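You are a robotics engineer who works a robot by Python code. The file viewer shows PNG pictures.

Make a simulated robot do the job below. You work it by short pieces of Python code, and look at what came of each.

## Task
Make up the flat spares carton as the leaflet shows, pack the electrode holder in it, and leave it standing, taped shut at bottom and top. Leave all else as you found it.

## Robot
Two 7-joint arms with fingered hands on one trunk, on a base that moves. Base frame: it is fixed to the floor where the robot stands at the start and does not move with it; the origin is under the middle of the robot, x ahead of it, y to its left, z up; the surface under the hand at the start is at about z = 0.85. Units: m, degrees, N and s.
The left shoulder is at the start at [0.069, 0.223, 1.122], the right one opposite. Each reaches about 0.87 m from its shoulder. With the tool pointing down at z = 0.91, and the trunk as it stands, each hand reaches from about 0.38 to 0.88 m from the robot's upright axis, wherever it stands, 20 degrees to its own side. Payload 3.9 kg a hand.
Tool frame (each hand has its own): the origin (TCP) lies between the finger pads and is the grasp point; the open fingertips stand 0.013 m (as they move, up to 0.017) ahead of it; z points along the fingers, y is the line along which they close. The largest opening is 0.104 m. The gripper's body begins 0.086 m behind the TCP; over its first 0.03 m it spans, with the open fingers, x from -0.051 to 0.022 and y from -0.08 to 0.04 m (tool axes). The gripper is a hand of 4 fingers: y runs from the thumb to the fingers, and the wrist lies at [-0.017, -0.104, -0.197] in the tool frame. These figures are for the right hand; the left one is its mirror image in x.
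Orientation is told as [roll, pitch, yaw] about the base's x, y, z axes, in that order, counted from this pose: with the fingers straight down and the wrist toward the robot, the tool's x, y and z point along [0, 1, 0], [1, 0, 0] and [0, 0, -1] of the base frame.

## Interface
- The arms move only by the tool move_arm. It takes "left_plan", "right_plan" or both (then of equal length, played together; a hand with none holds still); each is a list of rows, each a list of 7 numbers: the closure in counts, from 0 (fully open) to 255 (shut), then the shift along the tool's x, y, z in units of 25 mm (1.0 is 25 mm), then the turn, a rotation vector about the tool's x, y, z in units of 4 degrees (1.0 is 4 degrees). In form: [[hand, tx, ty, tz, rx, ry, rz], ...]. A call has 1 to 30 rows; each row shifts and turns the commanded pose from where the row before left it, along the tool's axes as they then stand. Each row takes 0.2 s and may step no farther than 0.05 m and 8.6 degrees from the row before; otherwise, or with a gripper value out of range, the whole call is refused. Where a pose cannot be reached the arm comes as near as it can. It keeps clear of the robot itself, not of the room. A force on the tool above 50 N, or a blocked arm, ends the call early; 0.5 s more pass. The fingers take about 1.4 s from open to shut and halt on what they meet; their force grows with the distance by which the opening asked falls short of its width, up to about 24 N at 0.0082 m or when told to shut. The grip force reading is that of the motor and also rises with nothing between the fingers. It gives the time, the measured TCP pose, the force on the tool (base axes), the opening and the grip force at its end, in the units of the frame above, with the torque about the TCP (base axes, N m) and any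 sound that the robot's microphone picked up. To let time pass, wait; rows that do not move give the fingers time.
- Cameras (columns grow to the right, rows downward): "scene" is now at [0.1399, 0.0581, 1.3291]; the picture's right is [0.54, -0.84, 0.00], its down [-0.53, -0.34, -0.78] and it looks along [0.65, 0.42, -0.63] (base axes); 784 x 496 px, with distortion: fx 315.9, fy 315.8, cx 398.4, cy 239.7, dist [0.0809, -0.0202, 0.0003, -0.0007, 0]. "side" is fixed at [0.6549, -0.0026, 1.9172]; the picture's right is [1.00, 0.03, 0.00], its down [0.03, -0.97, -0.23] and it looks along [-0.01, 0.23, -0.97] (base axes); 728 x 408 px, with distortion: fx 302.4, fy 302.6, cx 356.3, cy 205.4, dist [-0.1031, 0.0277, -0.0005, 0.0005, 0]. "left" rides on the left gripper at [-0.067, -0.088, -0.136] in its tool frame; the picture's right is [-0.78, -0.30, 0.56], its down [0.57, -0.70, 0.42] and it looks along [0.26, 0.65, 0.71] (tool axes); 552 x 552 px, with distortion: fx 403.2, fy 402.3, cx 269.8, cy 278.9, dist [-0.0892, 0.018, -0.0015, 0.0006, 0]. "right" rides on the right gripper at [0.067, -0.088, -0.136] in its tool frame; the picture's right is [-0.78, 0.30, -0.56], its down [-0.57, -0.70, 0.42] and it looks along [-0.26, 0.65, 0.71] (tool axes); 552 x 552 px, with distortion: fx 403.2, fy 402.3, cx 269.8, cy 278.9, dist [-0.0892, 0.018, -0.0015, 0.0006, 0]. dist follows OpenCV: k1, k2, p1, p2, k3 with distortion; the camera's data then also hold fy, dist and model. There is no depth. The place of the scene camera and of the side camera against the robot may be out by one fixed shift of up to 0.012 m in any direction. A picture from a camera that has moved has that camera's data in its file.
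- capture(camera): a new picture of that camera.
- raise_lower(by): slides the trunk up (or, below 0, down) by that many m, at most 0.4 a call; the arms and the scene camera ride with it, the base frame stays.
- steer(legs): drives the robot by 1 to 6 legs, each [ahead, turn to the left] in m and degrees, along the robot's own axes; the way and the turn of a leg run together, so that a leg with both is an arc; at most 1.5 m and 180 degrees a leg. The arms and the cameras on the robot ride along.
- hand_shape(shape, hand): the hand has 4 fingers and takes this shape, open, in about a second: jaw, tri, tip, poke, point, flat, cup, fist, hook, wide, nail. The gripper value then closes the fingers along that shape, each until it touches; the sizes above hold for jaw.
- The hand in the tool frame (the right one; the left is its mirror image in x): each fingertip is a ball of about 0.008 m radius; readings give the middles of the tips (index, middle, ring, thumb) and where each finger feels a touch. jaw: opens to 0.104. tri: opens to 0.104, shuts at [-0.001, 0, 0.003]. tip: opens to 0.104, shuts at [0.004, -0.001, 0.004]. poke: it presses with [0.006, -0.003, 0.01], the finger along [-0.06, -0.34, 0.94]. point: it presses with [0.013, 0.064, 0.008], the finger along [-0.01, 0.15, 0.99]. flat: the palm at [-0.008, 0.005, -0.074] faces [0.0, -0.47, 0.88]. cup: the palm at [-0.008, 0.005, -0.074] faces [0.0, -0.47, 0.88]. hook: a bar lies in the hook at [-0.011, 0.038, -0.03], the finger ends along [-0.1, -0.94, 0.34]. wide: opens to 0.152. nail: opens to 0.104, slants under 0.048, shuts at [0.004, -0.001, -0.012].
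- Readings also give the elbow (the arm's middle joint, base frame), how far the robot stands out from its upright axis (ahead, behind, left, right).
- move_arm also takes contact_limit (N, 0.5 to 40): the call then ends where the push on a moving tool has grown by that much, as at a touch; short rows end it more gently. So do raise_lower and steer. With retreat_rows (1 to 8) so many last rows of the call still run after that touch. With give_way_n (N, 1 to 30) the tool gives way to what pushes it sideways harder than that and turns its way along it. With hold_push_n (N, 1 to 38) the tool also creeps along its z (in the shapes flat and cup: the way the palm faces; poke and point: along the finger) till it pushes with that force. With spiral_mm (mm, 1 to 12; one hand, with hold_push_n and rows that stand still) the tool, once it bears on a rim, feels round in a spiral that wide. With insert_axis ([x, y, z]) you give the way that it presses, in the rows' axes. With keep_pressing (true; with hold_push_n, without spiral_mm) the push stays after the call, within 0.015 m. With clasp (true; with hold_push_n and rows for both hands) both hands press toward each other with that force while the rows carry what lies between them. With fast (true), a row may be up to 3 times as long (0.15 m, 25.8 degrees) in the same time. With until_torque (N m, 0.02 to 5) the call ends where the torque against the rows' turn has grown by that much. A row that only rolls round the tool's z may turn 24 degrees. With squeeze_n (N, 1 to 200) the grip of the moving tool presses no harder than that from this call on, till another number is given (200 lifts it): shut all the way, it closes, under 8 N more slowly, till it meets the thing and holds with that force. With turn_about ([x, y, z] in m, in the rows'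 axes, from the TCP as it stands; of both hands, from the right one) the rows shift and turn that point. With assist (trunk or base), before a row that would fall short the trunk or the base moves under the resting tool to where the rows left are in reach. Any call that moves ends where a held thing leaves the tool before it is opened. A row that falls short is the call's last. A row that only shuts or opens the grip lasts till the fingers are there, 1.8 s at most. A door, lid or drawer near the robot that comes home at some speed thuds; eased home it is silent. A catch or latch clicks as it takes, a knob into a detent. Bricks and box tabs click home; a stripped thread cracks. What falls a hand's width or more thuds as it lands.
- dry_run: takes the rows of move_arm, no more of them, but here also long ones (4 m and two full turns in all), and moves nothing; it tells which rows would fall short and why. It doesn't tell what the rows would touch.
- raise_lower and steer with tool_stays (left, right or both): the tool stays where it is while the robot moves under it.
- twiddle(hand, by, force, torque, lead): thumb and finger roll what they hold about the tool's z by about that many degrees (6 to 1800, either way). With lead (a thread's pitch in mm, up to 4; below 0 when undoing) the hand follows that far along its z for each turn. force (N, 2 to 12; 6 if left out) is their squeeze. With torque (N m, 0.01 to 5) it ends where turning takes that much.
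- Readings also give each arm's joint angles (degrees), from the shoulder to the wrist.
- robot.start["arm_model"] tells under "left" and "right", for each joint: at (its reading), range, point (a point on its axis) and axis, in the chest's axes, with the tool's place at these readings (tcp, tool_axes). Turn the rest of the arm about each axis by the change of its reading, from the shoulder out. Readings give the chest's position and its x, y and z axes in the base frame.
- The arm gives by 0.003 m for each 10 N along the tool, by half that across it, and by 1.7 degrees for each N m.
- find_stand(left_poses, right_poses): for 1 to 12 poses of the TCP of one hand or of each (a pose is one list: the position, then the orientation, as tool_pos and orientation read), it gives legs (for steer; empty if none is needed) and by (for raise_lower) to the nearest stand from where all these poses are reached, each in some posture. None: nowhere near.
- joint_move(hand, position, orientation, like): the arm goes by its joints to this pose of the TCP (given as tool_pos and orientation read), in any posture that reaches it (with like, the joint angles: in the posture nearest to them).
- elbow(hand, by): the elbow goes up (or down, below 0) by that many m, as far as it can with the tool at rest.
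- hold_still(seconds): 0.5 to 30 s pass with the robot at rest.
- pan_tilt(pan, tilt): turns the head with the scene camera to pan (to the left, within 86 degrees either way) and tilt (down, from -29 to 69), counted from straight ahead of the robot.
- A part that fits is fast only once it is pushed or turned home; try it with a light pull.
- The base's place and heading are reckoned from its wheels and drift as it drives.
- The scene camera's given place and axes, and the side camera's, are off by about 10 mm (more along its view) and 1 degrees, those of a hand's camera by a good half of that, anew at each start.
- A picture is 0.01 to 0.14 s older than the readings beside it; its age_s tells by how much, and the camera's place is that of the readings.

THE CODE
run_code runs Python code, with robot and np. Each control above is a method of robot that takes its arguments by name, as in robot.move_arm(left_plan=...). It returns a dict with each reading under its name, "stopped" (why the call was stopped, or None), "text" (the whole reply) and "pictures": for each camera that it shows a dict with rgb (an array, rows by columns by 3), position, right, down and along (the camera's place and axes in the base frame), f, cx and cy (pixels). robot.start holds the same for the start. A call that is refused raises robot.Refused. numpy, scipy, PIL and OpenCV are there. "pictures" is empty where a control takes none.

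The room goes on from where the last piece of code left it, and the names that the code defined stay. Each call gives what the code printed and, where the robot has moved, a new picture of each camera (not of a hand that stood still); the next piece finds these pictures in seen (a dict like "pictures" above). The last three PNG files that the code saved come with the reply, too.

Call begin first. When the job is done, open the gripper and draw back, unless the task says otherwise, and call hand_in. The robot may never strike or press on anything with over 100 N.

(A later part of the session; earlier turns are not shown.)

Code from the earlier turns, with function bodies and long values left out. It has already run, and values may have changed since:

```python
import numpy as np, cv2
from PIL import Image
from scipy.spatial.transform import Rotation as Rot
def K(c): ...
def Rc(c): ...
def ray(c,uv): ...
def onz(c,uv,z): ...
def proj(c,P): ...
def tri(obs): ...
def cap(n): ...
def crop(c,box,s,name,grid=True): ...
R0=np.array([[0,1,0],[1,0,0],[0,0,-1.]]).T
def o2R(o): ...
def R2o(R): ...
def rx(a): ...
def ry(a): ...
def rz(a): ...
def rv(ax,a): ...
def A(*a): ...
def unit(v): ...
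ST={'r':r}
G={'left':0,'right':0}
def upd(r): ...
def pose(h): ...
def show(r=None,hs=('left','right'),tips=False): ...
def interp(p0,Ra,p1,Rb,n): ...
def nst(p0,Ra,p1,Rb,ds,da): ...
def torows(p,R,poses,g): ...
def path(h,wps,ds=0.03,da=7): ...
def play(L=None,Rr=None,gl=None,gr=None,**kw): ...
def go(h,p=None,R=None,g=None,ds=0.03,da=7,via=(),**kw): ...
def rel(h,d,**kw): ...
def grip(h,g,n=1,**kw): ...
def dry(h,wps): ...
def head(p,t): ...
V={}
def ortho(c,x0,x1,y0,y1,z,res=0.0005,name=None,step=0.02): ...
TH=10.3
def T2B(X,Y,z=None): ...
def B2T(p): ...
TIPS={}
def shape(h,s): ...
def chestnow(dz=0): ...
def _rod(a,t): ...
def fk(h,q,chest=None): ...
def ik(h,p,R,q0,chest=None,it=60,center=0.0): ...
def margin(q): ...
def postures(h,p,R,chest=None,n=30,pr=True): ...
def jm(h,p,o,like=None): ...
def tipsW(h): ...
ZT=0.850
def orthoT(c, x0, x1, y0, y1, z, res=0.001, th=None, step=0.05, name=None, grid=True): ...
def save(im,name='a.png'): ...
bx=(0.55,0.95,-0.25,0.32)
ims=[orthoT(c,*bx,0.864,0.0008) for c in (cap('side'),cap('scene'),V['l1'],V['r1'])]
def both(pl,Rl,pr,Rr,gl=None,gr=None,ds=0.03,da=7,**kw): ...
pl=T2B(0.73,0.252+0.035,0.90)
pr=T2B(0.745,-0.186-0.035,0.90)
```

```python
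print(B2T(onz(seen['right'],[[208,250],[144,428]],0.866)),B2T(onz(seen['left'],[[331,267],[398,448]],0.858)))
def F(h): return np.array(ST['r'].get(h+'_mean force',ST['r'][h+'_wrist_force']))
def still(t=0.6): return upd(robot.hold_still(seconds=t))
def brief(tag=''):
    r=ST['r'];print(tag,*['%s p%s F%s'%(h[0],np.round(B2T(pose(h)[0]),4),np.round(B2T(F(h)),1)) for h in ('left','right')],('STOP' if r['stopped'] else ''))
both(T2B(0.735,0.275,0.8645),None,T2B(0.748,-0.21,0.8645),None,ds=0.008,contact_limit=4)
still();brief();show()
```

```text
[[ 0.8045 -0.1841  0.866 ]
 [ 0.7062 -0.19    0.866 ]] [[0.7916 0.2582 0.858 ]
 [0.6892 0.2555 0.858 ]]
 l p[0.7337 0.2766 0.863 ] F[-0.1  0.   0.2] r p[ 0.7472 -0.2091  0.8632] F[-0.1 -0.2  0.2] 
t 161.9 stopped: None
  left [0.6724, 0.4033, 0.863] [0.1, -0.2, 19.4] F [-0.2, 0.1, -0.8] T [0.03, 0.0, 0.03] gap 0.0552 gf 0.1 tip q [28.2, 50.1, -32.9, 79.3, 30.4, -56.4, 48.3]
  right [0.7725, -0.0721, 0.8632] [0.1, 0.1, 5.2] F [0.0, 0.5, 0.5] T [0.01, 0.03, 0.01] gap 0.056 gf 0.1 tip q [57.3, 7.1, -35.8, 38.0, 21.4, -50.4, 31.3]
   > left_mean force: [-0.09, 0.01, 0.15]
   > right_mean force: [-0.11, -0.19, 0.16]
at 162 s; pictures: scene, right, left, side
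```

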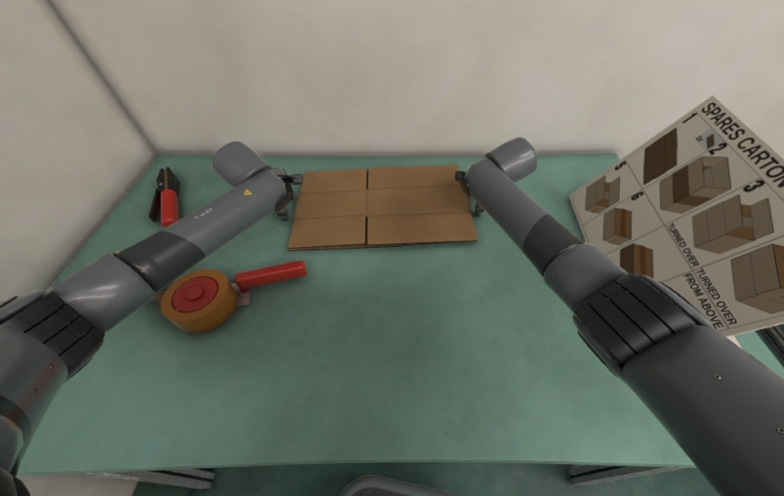

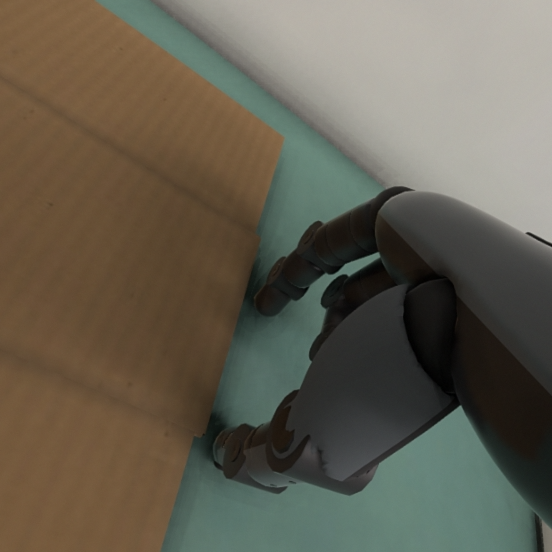

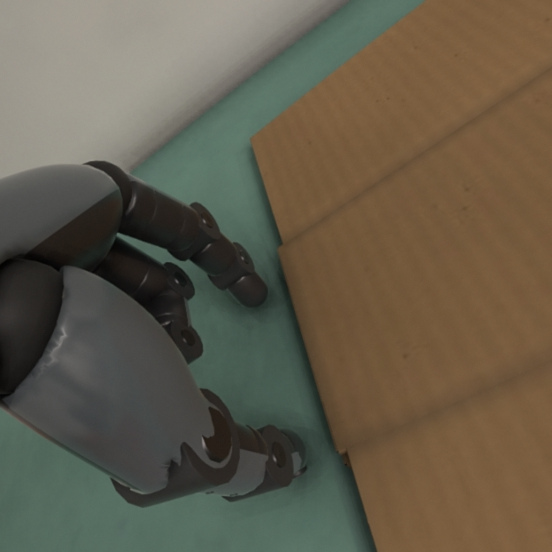

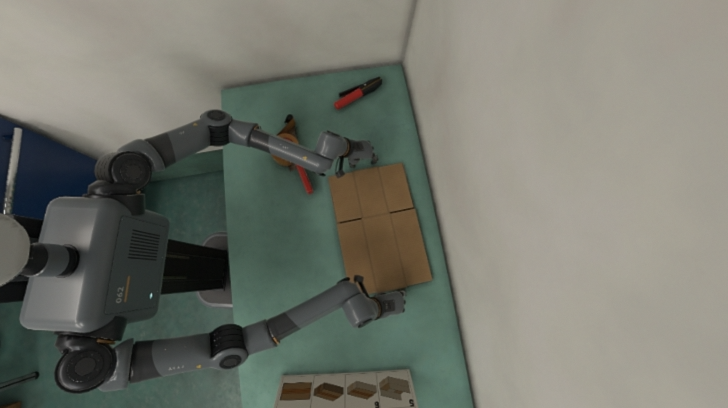

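```python
def brel(dl,dr,**kw):
    return both(pose('left')[0]+T2B(*dl),None,pose('right')[0]+T2B(*dr),None,**kw)
brel((0.004,-0.005,0.0005),(0.004,0.003,0.0005),ds=0.003);still();brief()
for i in range(8):
    brel((0,-0.001,0),(0,0.001,0));still();brief()
    if F('left')[1]>4: break
show(tips=True)
```

```text
l p[0.7396 0.2717 0.8643] F[ 0.2  0.2 -0.3] r p[ 0.7527 -0.2054  0.8653] F[-0.1  0.3 -0. ] 
 l p[0.7385 0.2698 0.8652] F[ 0.2 -0.2  0. ] r p[ 0.7532 -0.2043  0.8642] F[-0.  -0.  -0.3] 
 l p[0.7392 0.2684 0.8656] F[-0.3 -0.1  0.2] r p[ 0.7516 -0.2026  0.8655] F[-0.1 -0.2  0.3] 
 l p[0.7391 0.2685 0.8633] F[ 0.4  0.1 -0. ] r p[ 0.7529 -0.2019  0.8635] F[-0.2  0.2 -0.3] 
 l p[0.739  0.2664 0.8633] F[ 0.2  0.2 -0. ] r p[ 0.752  -0.2018  0.8647] F[ 0.3 -0.2  0.1] 
 l p[0.7382 0.2661 0.8652] F[-0.2  0.1  0.2] r p[ 0.7539 -0.1996  0.8636] F[-0.2 -0.2  0.1] 
 l p[0.7387 0.2639 0.8639] F[-0.1  0.8  0.1] r p[ 0.7521 -0.1996  0.8643] F[ 0.3 -1.2  0.2] 
 l p[0.7377 0.2634 0.866 ] F[-0.2  1.1  0.2] r p[ 0.7519 -0.1994  0.8641] F[ 0.1 -1.8 -0.4] 
 l p[0.7373 0.2629 0.8658] F[-0.9  2.6  1.6] r p[ 0.7519 -0.1994  0.8641] F[-0.  -2.9 -0.2] 
t 172.8 stopped: None
  left [0.6784, 0.3905, 0.8658] [0.2, -0.3, 19.4] F [-1.6, 2.2, 1.1] T [0.0, -0.03, 0.04] gap 0.0546 gf 0.1 tip q [29.5, 48.7, -33.5, 78.6, 29.3, -57.4, 49.1]
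    tips [[-0.0099, 0.0355, 0.0034], [0.0108, -0.0039, -0.046], [0.0303, -0.0063, -0.0542], [-0.0007, -0.0363, 0.0029]]
  right [0.7754, -0.0618, 0.8641] [0.1, 0.0, 5.3] F [-0.1, -2.5, -0.8] T [0.0, 0.02, 0.03] gap 0.0556 gf 0.1 tip q [59.5, 5.2, -36.4, 34.0, 21.8, -49.1, 31.6]
    tips [[0.0108, 0.0352, 0.0034], [-0.0105, -0.0034, -0.0457], [-0.0303, -0.0076, -0.0528], [0.0001, -0.0359, 0.0031]]
   > left_mean force: [-1.37, 2.35, 1.55]
   > left_touch: [[-0.0152, 0.0367, 0.0094], -, -, -]
   > right_mean force: [0.51, -2.86, -0.25]
   > right_touch: [[0.0173, 0.0337, 0.0033], -, -, [0.008, -0.0376, 0.0025]]
at 173 s; pictures: scene, right, left, side
```

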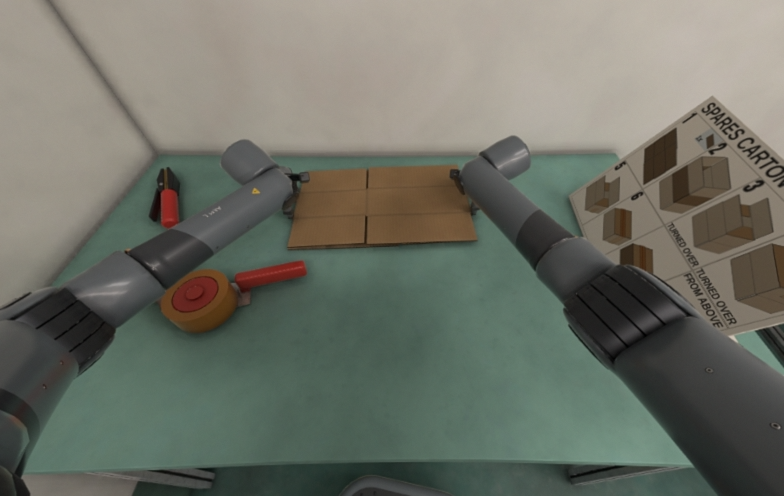

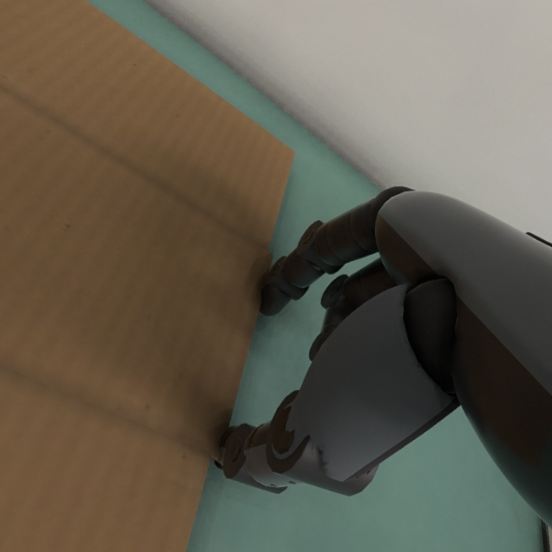

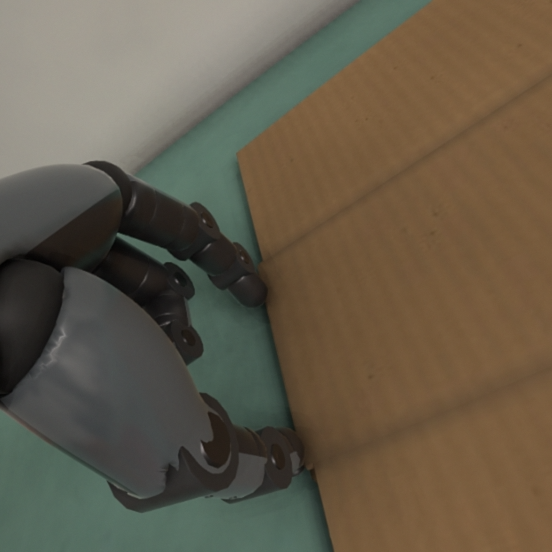

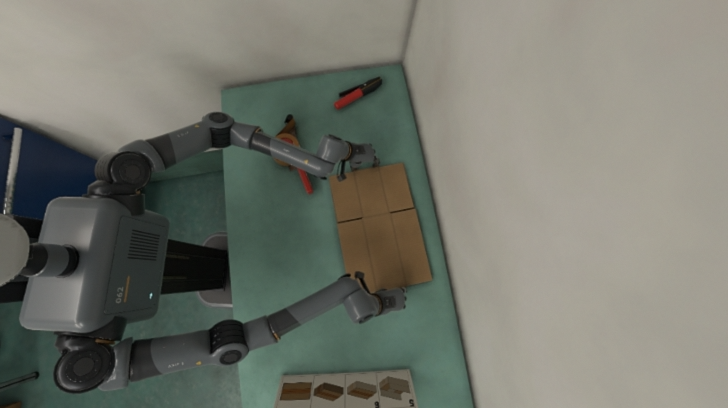

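```python
CMD={}
def meas(h): r=ST['r']; return np.array(r[h+'_tool_pos'],float),o2R(r[h+'_orientation'])
def sync(*hs):
    for h in hs or ('left','right'):
        p,R=meas(h);p1,R1,_,_=fk(h,ST['r'][h+'_joint angles'])
        CMD[h]=((p+p1)/2 if np.linalg.norm(p-p1)<0.003 else p,R)
def pose(h): return CMD[h][0].copy(),CMD[h][1].copy()
sync()
def play(L=None,Rr=None,gl=None,gr=None,**kw):
    n=max(len(L or []),len(Rr or []));pl={};PP={}
    for h,P,g in (('left',L,gl),('right',Rr,gr)):
        if P:
            P=P+[P[-1]]*(n-len(P));PP[h]=P
            if g is None: g=G[h]
            pl[h+'_plan']=torows(*pose(h),P,g);G[h]=g[-1] if hasattr(g,'__len__') else g
    for i in range(0,n,30):
        r=upd(robot.move_arm(**{k:v[i:i+30] for k,v in pl.items()},**kw))
        for h in PP: CMD[h]=PP[h][min(i+30,n)-1]
        if r['stopped'] or 'out of reach' in r['text']:
            print('STOP:',r['stopped'],[l for l in r['text'].split('\n') if 'out of reach' in l])
            r2=robot.hold_still(seconds=0.5);r2['stopped']=r['stopped'] or 'reach';upd(r2);sync(*PP);return r2
    if 'hold_push_n' in kw or 'give_way_n' in kw: sync(*PP)
    return r
def chk(h,p,R):
    e=np.linalg.norm(meas(h)[0]-p);ea=np.degrees(Rot.from_matrix(meas(h)[1].T@R).magnitude())
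    if e>0.005 or ea>2.5: print('!!',h,'err %.4f %.1f'%(e,ea))
def go(h,p=None,R=None,g=None,ds=0.03,da=7,via=(),**kw):
    P=path(h,list(via)+[(p,R)],ds,da)
    r=play(P,None,g,None,**kw) if h=='left' else play(None,P,None,g,**kw)
    chk(h,*P[-1]);return r
def both(pl,Rl,pr,Rr,gl=None,gr=None,ds=0.03,da=7,**kw):
    T={}
    for h,p,R in (('left',pl,Rl),('right',pr,Rr)):
        p0,R_=pose(h);p=p0 if p is None else np.array(p,float);R=R_ if R is None else (o2R(R) if np.ndim(R)==1 else R);T[h]=(p0,R_,p,R)
    n=max(nst(*T[h],ds,da) for h in T)
    r=play(interp(*T['left'],n),interp(*T['right'],n),gl,gr,**kw)
    for h in T: chk(h,*T[h][2:])
    return r
def jm(h,p,o,like=None):
    o=R2o(o) if np.ndim(o)==2 else o
    kw={} if like is None else dict(like=[float(x) for x in like])
    r=upd(robot.joint_move(hand=h,position=[float(x) for x in p],orientation=[float(x) for x in o],**kw));sync(h);return r
def trunk(by,**kw):
    r=upd(robot.raise_lower(by=by,**kw));still(0.5);sync();return r
def brief(tag=''):
    r=ST['r'];print(tag,*['%s p%s F%s'%(h[0],np.round(B2T(meas(h)[0]),4),np.round(B2T(F(h)),1)) for h in ('left','right')],('STOP' if r['stopped'] else ''))
def tipsW(h):
    p,R=meas(h);return p+np.array(ST['r'][h+'_fingertips'])@R.T
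brel((0,0.002,-0.002),(0,0,0));brel((0,-0.003,0),(0,0.0005,0));still();brief()
brel((0,-0.145,0),(0,-0.145,0),ds=0.01);still();brief()
brel((-0.05,0,0),(-0.05,0,0),ds=0.008);still();brief();show()
```

```text
l p[0.7376 0.2637 0.8622] F[0.7 3.7 1.6] r p[ 0.7521 -0.1991  0.8639] F[-0.5 -3.2 -0.1] 
 l p[0.7379 0.1183 0.8637] F[0.1 4.5 2.5] r p[ 0.7507 -0.3437  0.8649] F[ 0.  -3.2 -0.2] 
 l p[0.6886 0.1188 0.8629] F[0.4 3.9 1.5] r p[ 0.7007 -0.3428  0.8646] F[-0.  -3.5  0.1] 
t 181.2 stopped: None
  left [0.6563, 0.24, 0.8629] [0.1, -0.3, 19.5] F [0.1, 3.0, 1.9] T [0.02, -0.02, 0.03] gap 0.055 gf 0.1 tip q [29.7, 38.3, -39.6, 89.5, 15.3, -70.7, 63.4]
  right [0.7507, -0.212, 0.8646] [0.2, 0.0, 5.1] F [0.2, -3.3, -0.6] T [-0.03, -0.02, -0.06] gap 0.0537 gf 0.1 tip q [43.8, 23.3, -28.7, 59.1, 27.5, -55.5, 20.7]
   > left_mean force: [-0.27, 3.88, 1.51]
   > left_touch: [[-0.0151, 0.0333, 0.0073], -, -, [-0.0069, -0.0373, 0.0056]]
   > right_mean force: [0.59, -3.41, 0.11]
   > right_touch: [[0.0166, 0.0327, 0.0027], -, -, [0.0059, -0.0366, 0.0018]]
at 181 s; pictures: scene, right, left, side
```

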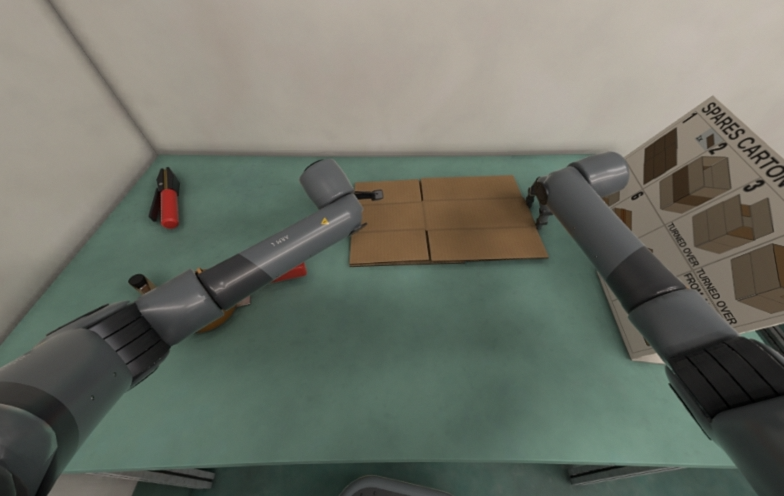

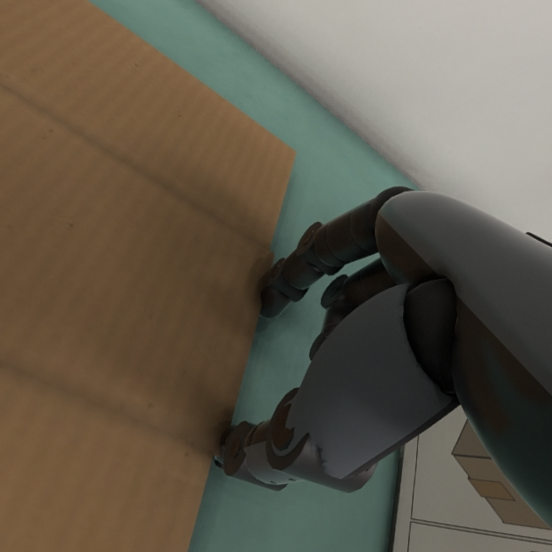

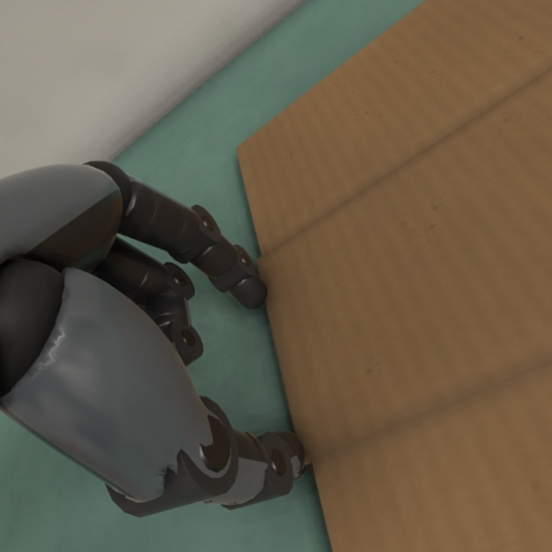

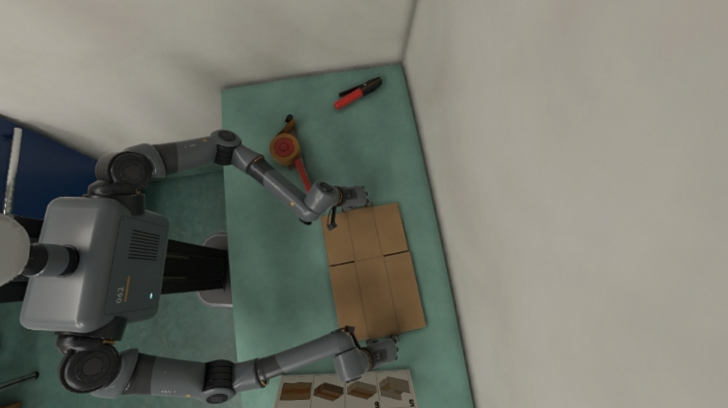

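```python
brel((-0.10,0,0),(-0.10,0,0),ds=0.01);still();brief()
cm=dict(CMD)
r=upd(robot.raise_lower(by=0.1,tool_stays='both'));still();brief();show();print(CMD)
```

```text
l p[0.5867 0.118  0.8615] F[1.4 5.2 2.5] r p[ 0.6004 -0.3425  0.8642] F[ 0.6 -5.3  0.2] 
 l p[0.5892 0.1189 0.8625] F[0.3 5.7 3.7] r p[ 0.6012 -0.3433  0.8644] F[ 0.2 -5.8  0.1] 
t 187.0 stopped: None
  left [0.5585, 0.2223, 0.8625] [0.2, -0.4, 19.4] F [-1.0, 6.0, 3.2] T [0.0, -0.04, 0.04] gap 0.0563 gf 0.0 tip q [14.0, 39.3, -46.2, 96.3, 0.7, -64.6, 75.3]
  right [0.6529, -0.2303, 0.8644] [0.2, 0.0, 5.1] F [2.3, -5.2, -0.4] T [-0.02, -0.01, -0.05] gap 0.0563 gf 0.0 tip q [22.3, 26.2, -29.2, 75.4, 18.5, -49.6, 25.8]
   > left_mean force: [-0.69, 5.69, 3.7]
   > left_touch: [[-0.0151, 0.0352, 0.008], -, -, [-0.006, -0.0367, 0.0056]]
   > right_mean force: [1.23, -5.63, 0.07]
   > right_touch: [[0.0157, 0.034, 0.0035], -, -, [0.0081, -0.0377, 0.0018]]
{'left': (array([0.557 , 0.2205, 0.8639]), array([[-0.3322,  0.9432,  0.0038],
       [ 0.9432,  0.3322,  0.005 ],
       [ 0.0035,  0.0052, -1.    ]])), 'right': (array([ 0.6535, -0.2303,  0.8646]), array([[-0.0924,  0.9957, -0.0002],
       [ 0.9957,  0.0924,  0.0017],
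       [ 0.0017,  0.    , -1.    ]]))}
at 187 s; pictures: scene, right, left, side
```

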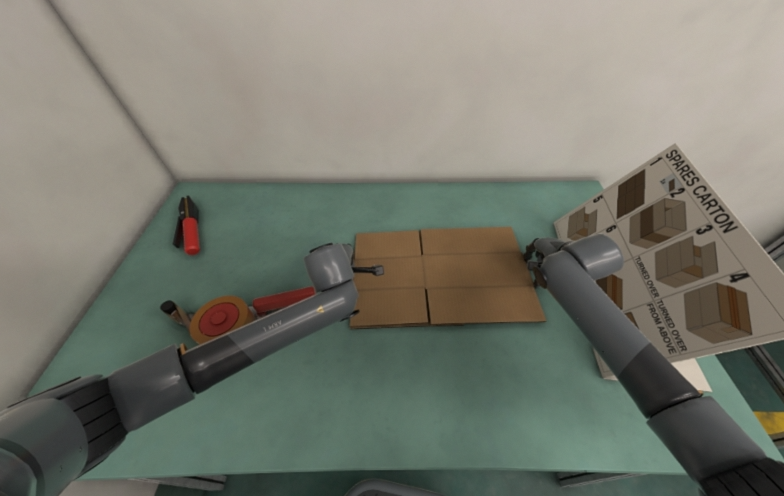

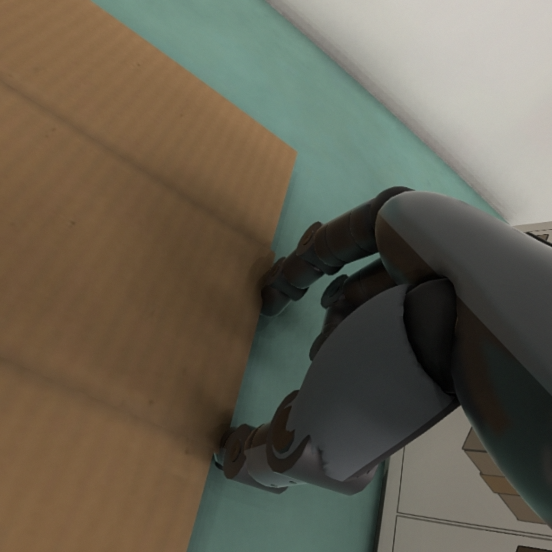

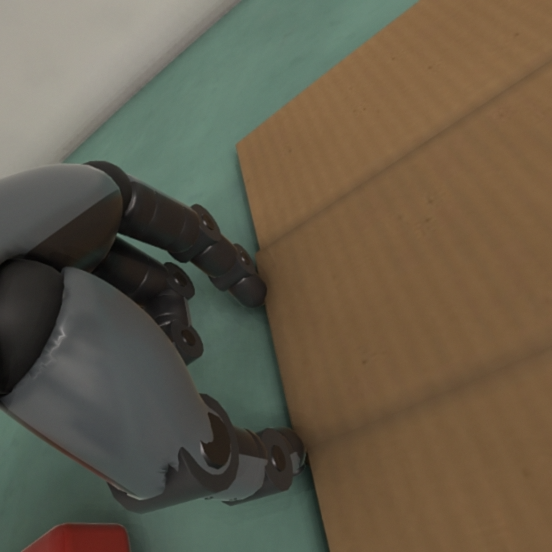

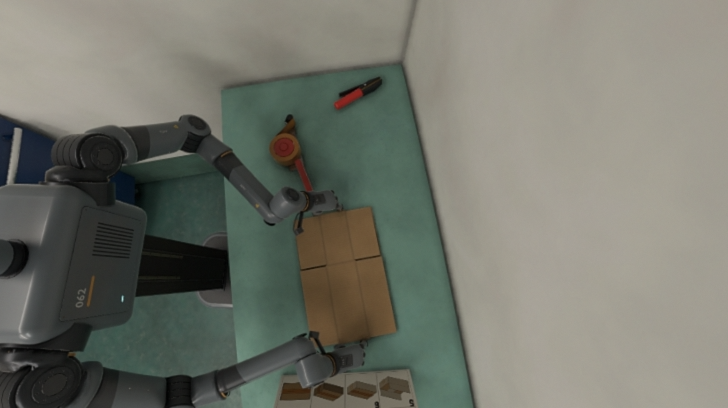

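```python
brel((-0.115,0,0),(-0.115,0,0),ds=0.01);still();brief()
Wc,Lc,Hc,Fc=0.178,0.258,0.10,0.089
CH=12.3
e1=rz(CH)@A(1,0,0);e2=rz(CH)@A(0,1,0);e3=A(0,0,1)
OP=dict(p0=pose('right')[0],a0=3.0,extra=0.0)
def arc(a): 
    a0=np.radians(OP['a0']);a=np.radians(a)
    return OP['p0']+e2*(Wc*(np.cos(a0)-np.cos(a))+OP['extra'])+e3*Wc*(np.sin(a)-np.sin(a0))
for a in (5,7,9,12,15):
    go('right',arc(a),None,ds=0.003);still();brief(a)
    if abs(F('right')[1])>18 or abs(F('right')[1])<1: break
show()
```

```text
l p[0.4728 0.1203 0.8639] F[1.5 5.3 3.6] r p[ 0.4858 -0.3418  0.8643] F[ 0.4 -4.8 -0.4] 
5 l p[0.4726 0.1202 0.8637] F[1.2 4.8 3. ] r p[ 0.4865 -0.3417  0.87  ] F[-0.3 -4.7 -0.4] 
7 l p[0.4724 0.1205 0.8632] F[1.1 5.9 2.5] r p[ 0.4864 -0.3408  0.8758] F[ 0.1 -6.2 -0.4] 
9 l p[0.4723 0.1207 0.8633] F[0.7 6.  2.7] r p[ 0.487  -0.3405  0.8826] F[-0.1 -6.7 -0.6] 
12 l p[0.4726 0.1185 0.8633] F[0.6 6.6 4. ] r p[ 0.4873 -0.34    0.8921] F[ 0.3 -6.9 -0.1] 
15 l p[0.4723 0.1187 0.8632] F[0.4 6.3 3.8] r p[ 0.4862 -0.3377  0.9019] F[ 0.1 -6.7  0. ] 
t 199.4 stopped: None
  left [0.4435, 0.2012, 0.8632] [0.4, -0.4, 19.7] F [-0.4, 7.1, 3.6] T [0.01, -0.07, 0.13] gap 0.0551 gf 0.0 tip q [-1.7, 43.6, -48.3, 113.9, -11.4, -69.9, 81.8]
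  right [0.5387, -0.2453, 0.9019] [-0.1, 0.0, 5.0] F [2.0, -6.5, 0.9] T [-0.04, 0.04, -0.1] gap 0.0583 gf 0.0 tip q [1.2, 34.1, -24.4, 106.7, 14.2, -58.8, 29.2]
   > left_mean force: [-0.75, 6.31, 3.84]
   > left_touch: [[-0.0149, 0.0342, 0.0069], -, -, [-0.0066, -0.0376, 0.0051]]
   > right_mean force: [1.33, -6.58, 0.03]
   > right_touch: [[0.0148, 0.0333, 0.0031], -, -, [0.0072, -0.0366, 0.0031]]
at 199 s; pictures: scene, right, left, side
```

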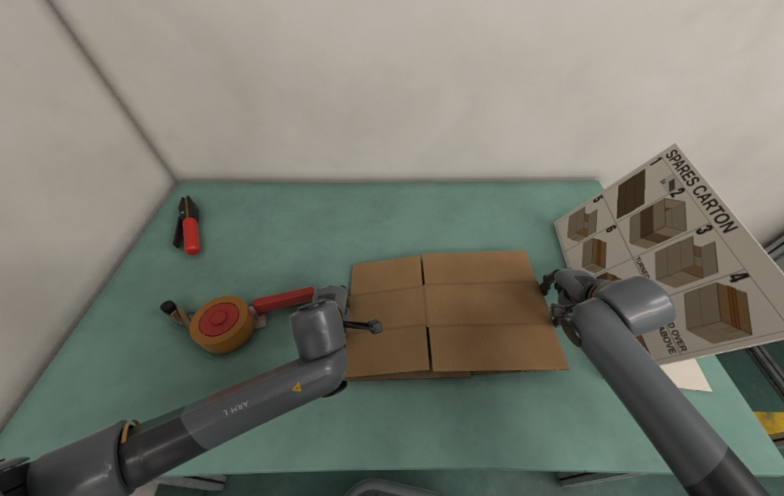

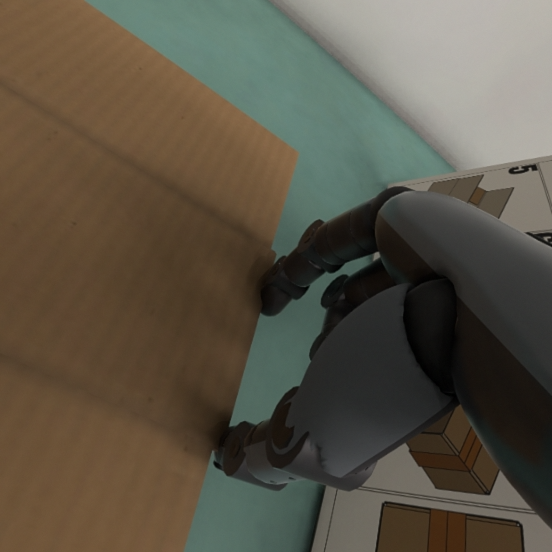

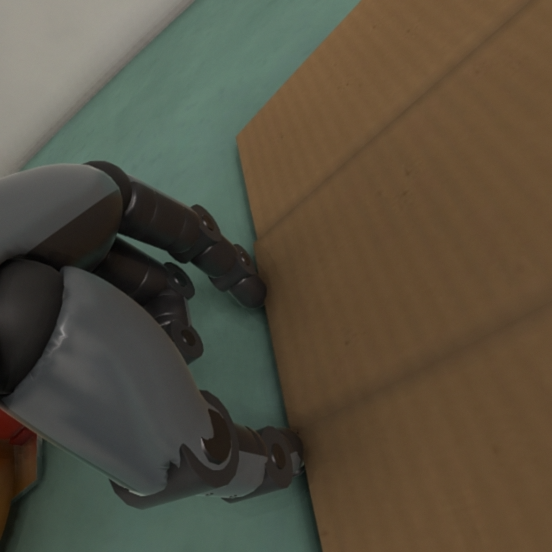

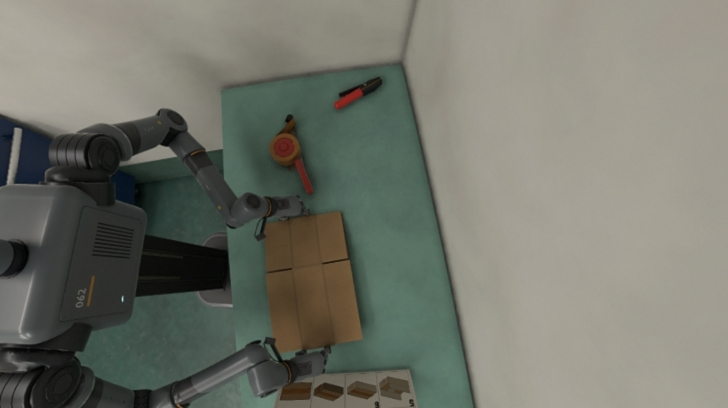

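```python
for a in (20,25,30,35,40,45):
    go('right',arc(a),None,ds=0.005);still();brief(a)
    if abs(F('right')[1])>18 or abs(F('right')[1])<0.5: break
show()
```

```text
20 l p[0.4724 0.1189 0.863 ] F[-0.   6.7  3.9] r p[ 0.487  -0.3315  0.9171] F[-0.  -5.8  0.1] 
25 l p[0.4714 0.1193 0.863 ] F[0.3 7.3 3.7] r p[ 0.4861 -0.3258  0.9312] F[ 0.2 -6.4  0.8] 
30 l p[0.4716 0.1196 0.8631] F[-0.   7.4  3.7] r p[ 0.486  -0.3193  0.9463] F[ 0.4 -5.7  0.9] 
35 l p[0.4716 0.1199 0.863 ] F[0.3 8.5 3.3] r p[ 0.4863 -0.3117  0.9604] F[ 0.5 -6.8  2.2] 
40 l p[0.4726 0.1193 0.8638] F[0.5 8.7 3.7] r p[ 0.4857 -0.3037  0.9722] F[-0.6 -7.3  3.5] 
45 l p[0.4726 0.1195 0.8638] F[1.2 8.9 3.7] r p[ 0.4855 -0.2916  0.9851] F[ 0.  -7.3  4.6] 
t 210.6 stopped: None
  left [0.4436, 0.2021, 0.8638] [0.4, -0.4, 19.5] F [-1.2, 9.5, 2.9] T [-0.01, 0.03, -0.01] gap 0.0557 gf 0.1 tip q [-1.7, 43.7, -48.3, 113.9, -11.1, -69.9, 81.5]
  right [0.5298, -0.2001, 0.9851] [0.4, -0.4, 4.3] F [1.9, -7.1, 4.8] T [0.03, -0.13, -0.22] gap 0.055 gf 0.0 tip q [4.7, 33.8, -25.3, 119.1, 13.2, -73.5, 34.4]
   > left_mean force: [-0.44, 8.93, 3.72]
   > left_touch: [[-0.0143, 0.0341, 0.0066], -, -, [-0.0067, -0.0366, 0.0039]]
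   > right_mean force: [1.33, -7.21, 4.57]
   > right_touch: [[0.0138, 0.0371, 0.0081], -, -, [0.0063, -0.0362, 0.0059]]
at 211 s; pictures: scene, right, side
```

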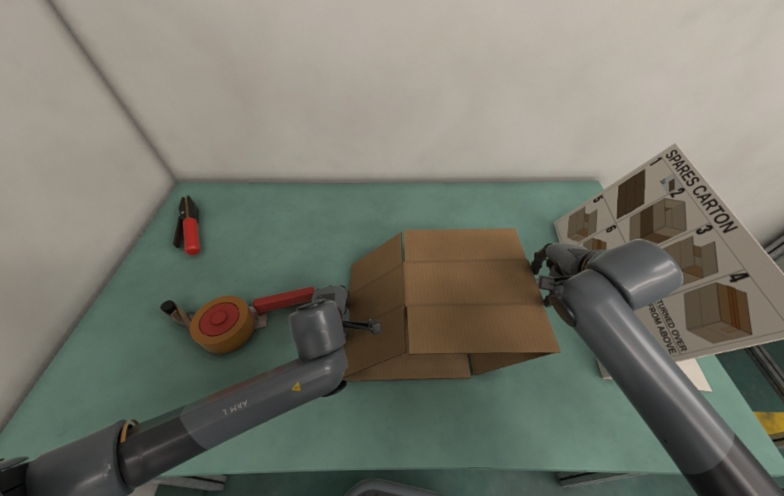

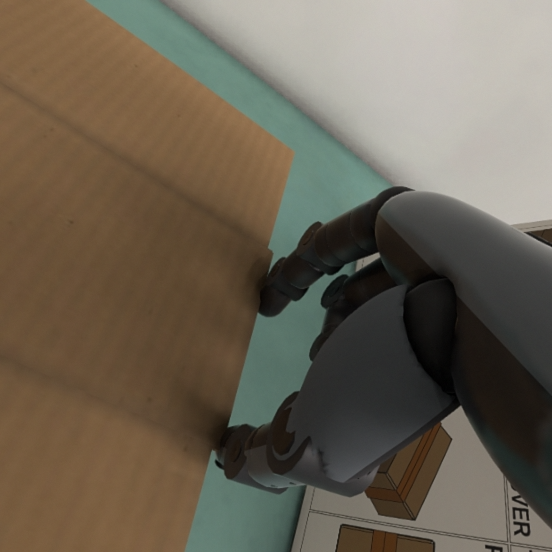

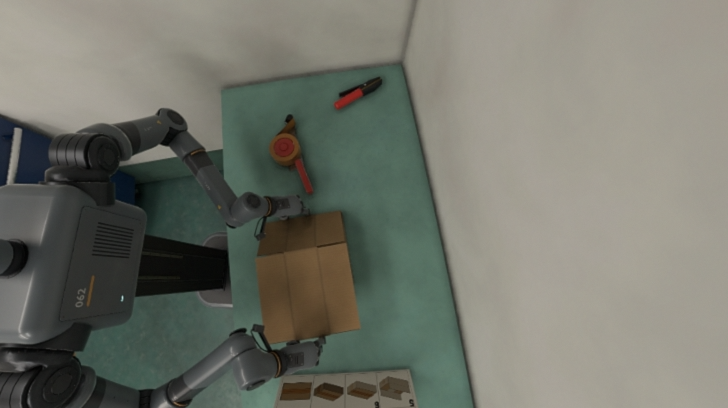

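```python
def mom(a):
    f=F('right');a=np.radians(a);return -(f@e2)*Wc*np.sin(a)-f[2]*Wc*np.cos(a)
for a in (43,40,37,34,30,26):
    go('right',arc(a),None,ds=0.005);still();brief('%d M%.2f'%(a,mom(a)))
    if np.linalg.norm(F('right'))<0.6: break
show()
```

```text
43 M0.33 l p[0.4726 0.1195 0.8637] F[0.5 8.8 3.3] r p[ 0.487  -0.2946  0.981 ] F[ 0.1 -7.6  4.6] 
40 M0.27 l p[0.4723 0.1194 0.8635] F[-0.2  8.5  3.2] r p[ 0.486  -0.3006  0.973 ] F[ 0.2 -7.5  4.3] 
37 M0.19 l p[0.4725 0.1192 0.8639] F[0.2 8.5 3.6] r p[ 0.4864 -0.3069  0.9652] F[-0.2 -6.8  3.8] 
34 M0.25 l p[0.4725 0.1191 0.8641] F[-0.   7.8  3.7] r p[ 0.4857 -0.3123  0.9583] F[ 0.2 -6.5  2.6] 
30 M0.19 l p[0.4725 0.1188 0.864 ] F[-0.3  7.6  3.7] r p[ 0.4858 -0.3186  0.9475] F[ 0.3 -6.   2.2] 
26 M0.18 l p[0.4722 0.1202 0.8634] F[-0.4  7.2  4. ] r p[ 0.4868 -0.3241  0.9355] F[ 0.2 -5.9  1.7] 
t 219.5 stopped: None
  left [0.4431, 0.2027, 0.8634] [0.3, -0.4, 19.7] F [-2.2, 6.8, 3.4] T [0.05, -0.07, 0.08] gap 0.056 gf 0.1 tip q [-1.7, 43.7, -48.3, 114.0, -11.1, -70.0, 81.6]
  right [0.5369, -0.2318, 0.9355] [0.3, -0.1, 4.7] F [0.6, -6.0, 1.8] T [-0.01, 0.01, -0.08] gap 0.0556 gf 0.0 tip q [2.2, 34.8, -24.1, 112.0, 14.7, -64.2, 31.1]
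   > left_mean force: [-1.71, 7.03, 4.01]
   > left_touch: [[-0.0149, 0.034, 0.0072], -, -, [-0.0068, -0.0371, 0.0058]]
   > right_mean force: [1.22, -5.81, 1.74]
   > right_touch: [[0.0151, 0.0345, 0.0054], -, -, [0.0068, -0.036, 0.0036]]
at 220 s; pictures: scene, right, side
```

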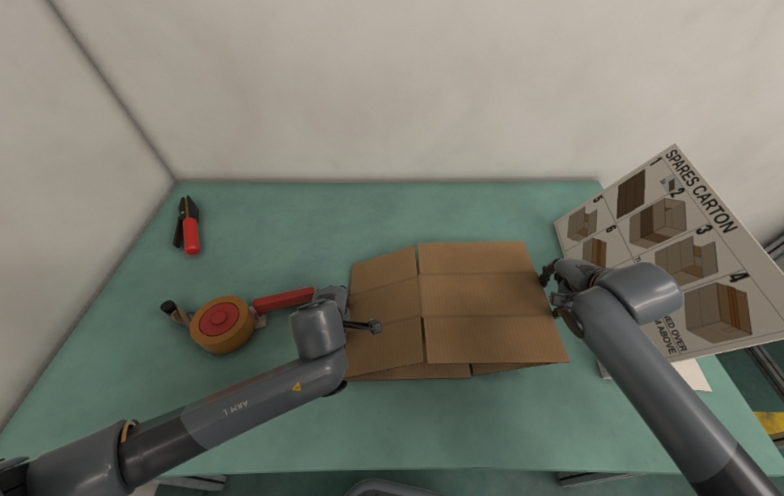

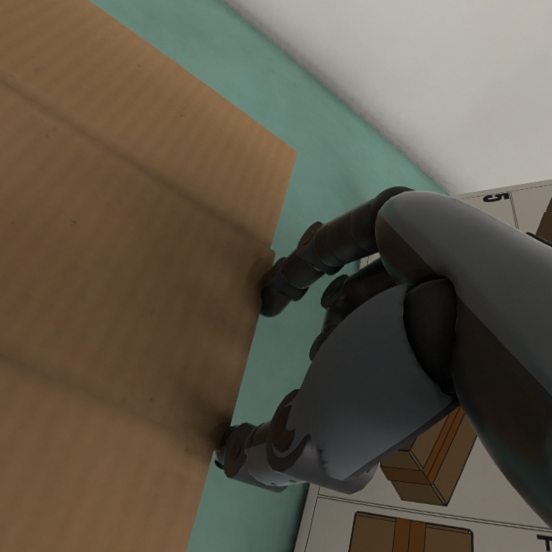

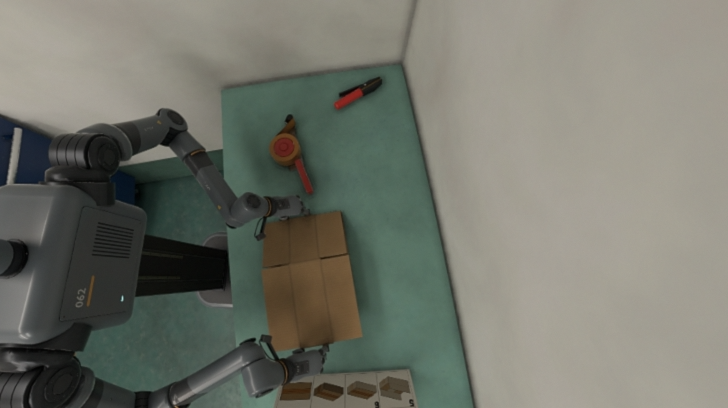

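```python
for a in (20,14,9):
    go('right',arc(a),None,ds=0.005);still();brief('%d M%.2f'%(a,mom(a)))
Apos=tipsW('left')[[0,3]].mean(0)-e2*0.008;print('A',B2T(Apos))
rel('left',e2*0.008+e3*0.001,ds=0.002);still();brief()
rel('left',e2*0.01+e3*0.12)
shape('left','flat');print(ST['r']['left_fingertips'])
Rf=rz(CH-90+20)@ry(6)@rx(9)@R0
tp=np.array(ST['r']['left_fingertips'])@Rf.T;print(np.c_[tp@e1,tp@e2,tp[:,2]])
mid=tp[:2].mean(0)
pA=A(Apos[0],Apos[1],ZT+0.0085)+e2*0.008-mid
postures('left',pA,Rf)
print(dry('left',[(pA+A(0,0,0.12),Rf),(pA,Rf)]))
```

```text
20 M0.14 l p[0.4722 0.1198 0.8633] F[-0.2  6.5  3.6] r p[ 0.4867 -0.3317  0.9179] F[ 0.4 -6.3  1.5] 
14 M0.05 l p[0.4722 0.1196 0.863 ] F[-0.1  6.   3.1] r p[ 0.4876 -0.3377  0.9   ] F[ 0.5 -5.2  1. ] 
9 M0.00 l p[0.472  0.1192 0.8629] F[0.1 5.8 3.3] r p[ 0.4869 -0.3408  0.8848] F[ 0.3 -5.3  0.8] 
A [0.4726 0.1061 0.8592]
 l p[0.4716 0.1254 0.8631] F[0.3 0.3 0.2] r p[ 0.4877 -0.3377  0.8841] F[ 0.1 -0.6  0.1] 
[[-0.0159, 0.0919, -0.0205], [0.0109, 0.0994, -0.0125], [0.0379, 0.0896, -0.0164], [-0.0471, 0.053, -0.0451]]
[[ 0.0141 -0.0941  0.0081]
 [ 0.0426 -0.0913  0.0036]
 [ 0.064  -0.074   0.0126]
 [-0.031  -0.0715  0.0314]]
   [ -14.   56.  -16.  101. -108.   44.  121.] m43 elbow [0.04 0.46 1.17]
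   [ 11.  80. -55. 102. -90.  20. 128.] m42 elbow [0.12 0.5  1.27]
   [ 44.  84. -99. 103. -64.   4. 113.] m41 elbow [0.18 0.5  1.32]
   [-21.  27.  -7. 118.  41. -66. -52.] m26 elbow [-0.01  0.35  1.09]
   [ 19.  84. -74. 119.  29. -17.  12.] m25 elbow [0.13 0.5  1.29]
   [ -9.  68. -35. 120.  48. -35. -20.] m24 elbow [0.06 0.49 1.22]
every row is in reach
left fingertips at the last pose, as now bent (base frame): [[0.431, 0.192, 0.859], [0.458, 0.2, 0.855], [0.475, 0.223, 0.863], [0.382, 0.205, 0.883]]
at 229 s; pictures: scene, right, left, side
```

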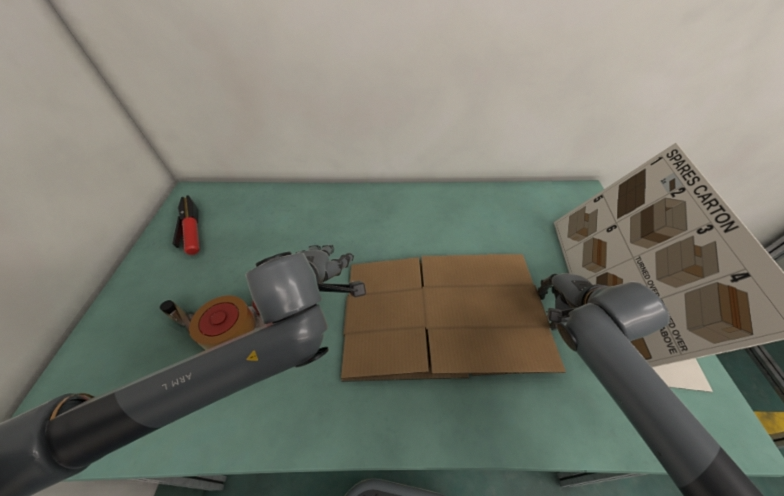

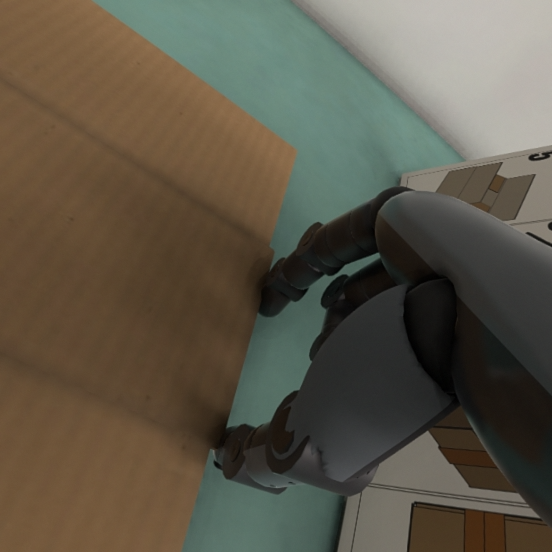

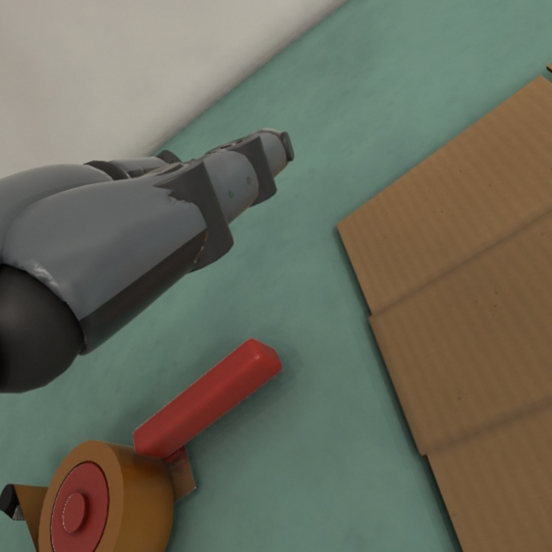

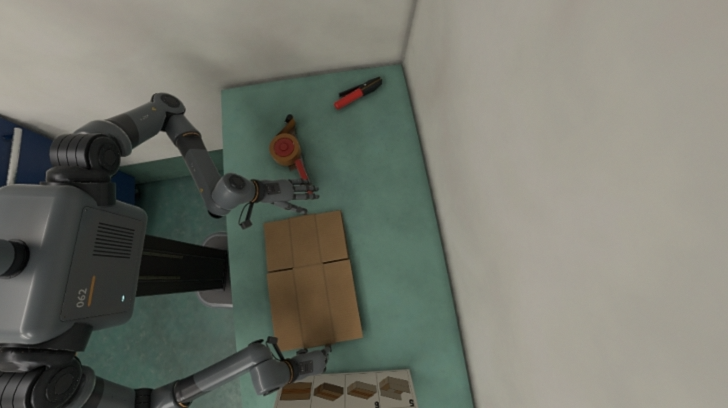

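```python
still();tl=np.array(ST['r']['left_fingertips']);print(tl)
Rf=rz(CH-90+24)@ry(6)@rx(13)@R0
tp=tl@Rf.T;print(np.c_[tp@e1,tp@e2,tp[:,2]])
mid=tp[:2].mean(0);mid[2]=tp[:2,2].min()
pA=A(Apos[0],Apos[1],ZT+0.0085)+e2*0.008-e1*0.008-mid
go('left',pA+e2*0.015+A(0,0,0.08),Rf)
go('left',pA+e2*0.015+A(0,0,0.015),Rf,ds=0.01,contact_limit=3)
still();brief();show(hs=['left'],tips=True);print(B2T(tipsW('left')),ST['r']['left_elbow'])
```

```text
[[-0.0164  0.0952 -0.0239]
 [ 0.0108  0.1058 -0.0185]
 [ 0.0387  0.097  -0.0228]
 [-0.0418  0.0561 -0.0474]]
[[ 0.0198 -0.0971  0.0095]
 [ 0.0495 -0.0955  0.0093]
 [ 0.0703 -0.0778  0.0206]
 [-0.0227 -0.0754  0.0307]]
 l p[0.425  0.2231 0.8618] F[ 0.2 -0.1 -0.3] r p[ 0.4878 -0.3379  0.8842] F[ 0.  -0.6  0. ] 
t 236.3 stopped: None
  left [0.3783, 0.2955, 0.8618] [12.5, 5.9, -53.8] F [0.1, 0.2, -0.6] T [-0.01, 0.0, -0.01] gap 0.0 gf 0.0 flat q [-4.8, 82.0, -50.9, 122.2, 22.5, -21.3, 11.1]
    tips [[-0.0156, 0.0944, -0.0222], [0.0112, 0.1067, -0.0208], [0.0387, 0.097, -0.0228], [-0.0406, 0.056, -0.0465]]
   > left_mean force: [0.17, -0.09, -0.28]
   > right_mean force: [0.12, -0.6, 0.05]
   > right_touch: [[0.0173, 0.0342, 0.0037], -, -, -]
[[0.4489 0.1282 0.8703]
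 [0.4782 0.1283 0.8734]
 [0.4981 0.1478 0.8823]
 [0.4063 0.1479 0.8925]] [0.077, 0.506, 1.2727]
at 236 s; pictures: scene, left, side
```

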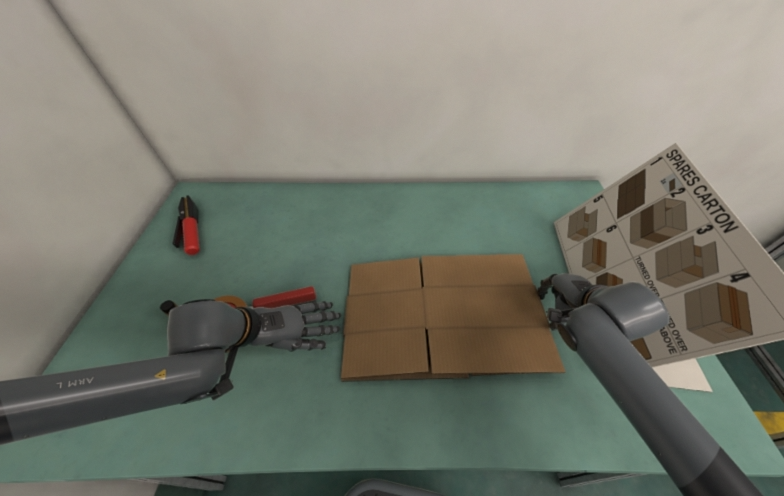

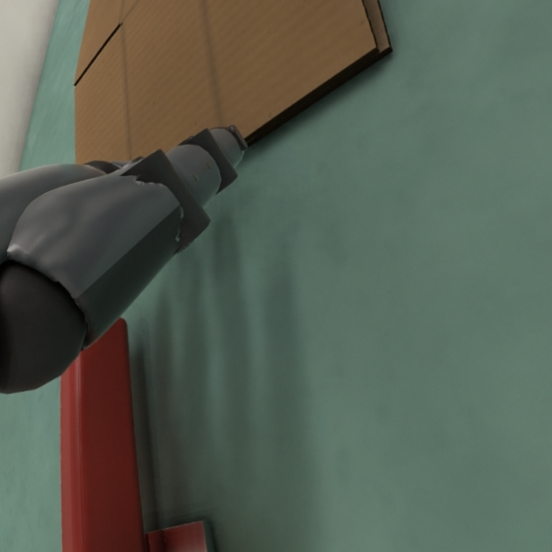

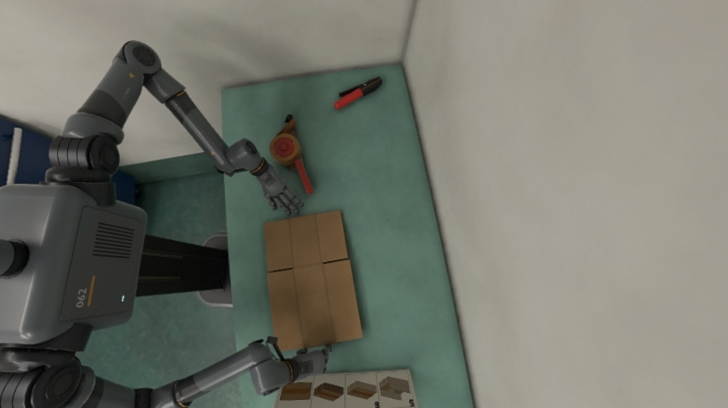

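```python
rel('left',e3*-0.0135+e1*0.006,ds=0.004);still();brief()
rel('left',e2*-0.010,ds=0.004);still();brief()
for i in range(8):
    rel('left',e2*-0.0015);still();brief()
    if -F('right')@e2>3.5: break
print(B2T(tipsW('left')));show()
```

```text
l p[0.4307 0.2236 0.8496] F[-0.2 -0.2  0.2] r p[ 0.4876 -0.3379  0.8842] F[-0.1 -0.5  0.2] 
 l p[0.4319 0.2151 0.8483] F[-0.2  2.9 -0.4] r p[ 0.4877 -0.3381  0.8844] F[ 0.4 -1.7 -0. ] 
 l p[0.4319 0.2151 0.8482] F[-0.7  4.9  0.5] r p[ 0.4871 -0.3398  0.8834] F[ 0.3 -4.3  0.6] 
[[0.4565 0.1188 0.8569]
 [0.4849 0.1216 0.8584]
 [0.5053 0.1401 0.8685]
 [0.4135 0.1398 0.8788]]
t 241.2 stopped: None
  left [0.3865, 0.2889, 0.8482] [12.5, 6.0, -53.6] F [-1.8, 4.9, -0.6] T [-0.03, -0.04, 0.03] gap 0.0 gf 0.0 flat q [-2.3, 78.1, -52.7, 119.4, 22.7, -22.7, 9.6]
  right [0.54, -0.2472, 0.8834] [0.3, 0.0, 4.7] F [1.3, -3.9, 0.1] T [0.0, 0.0, -0.13] gap 0.0575 gf 0.1 tip q [1.2, 33.6, -25.1, 103.9, 13.8, -56.0, 29.5]
   > left_mean force: [-1.6, 4.74, 0.47]
   > left_touch: [[-0.0225, 0.1016, -0.0244], -, -, -]
   > right_mean force: [1.02, -4.17, 0.58]
   > right_touch: [[0.0163, 0.0337, 0.0044], -, -, [0.0067, -0.0373, 0.002]]
at 241 s; pictures: scene, left, side
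```

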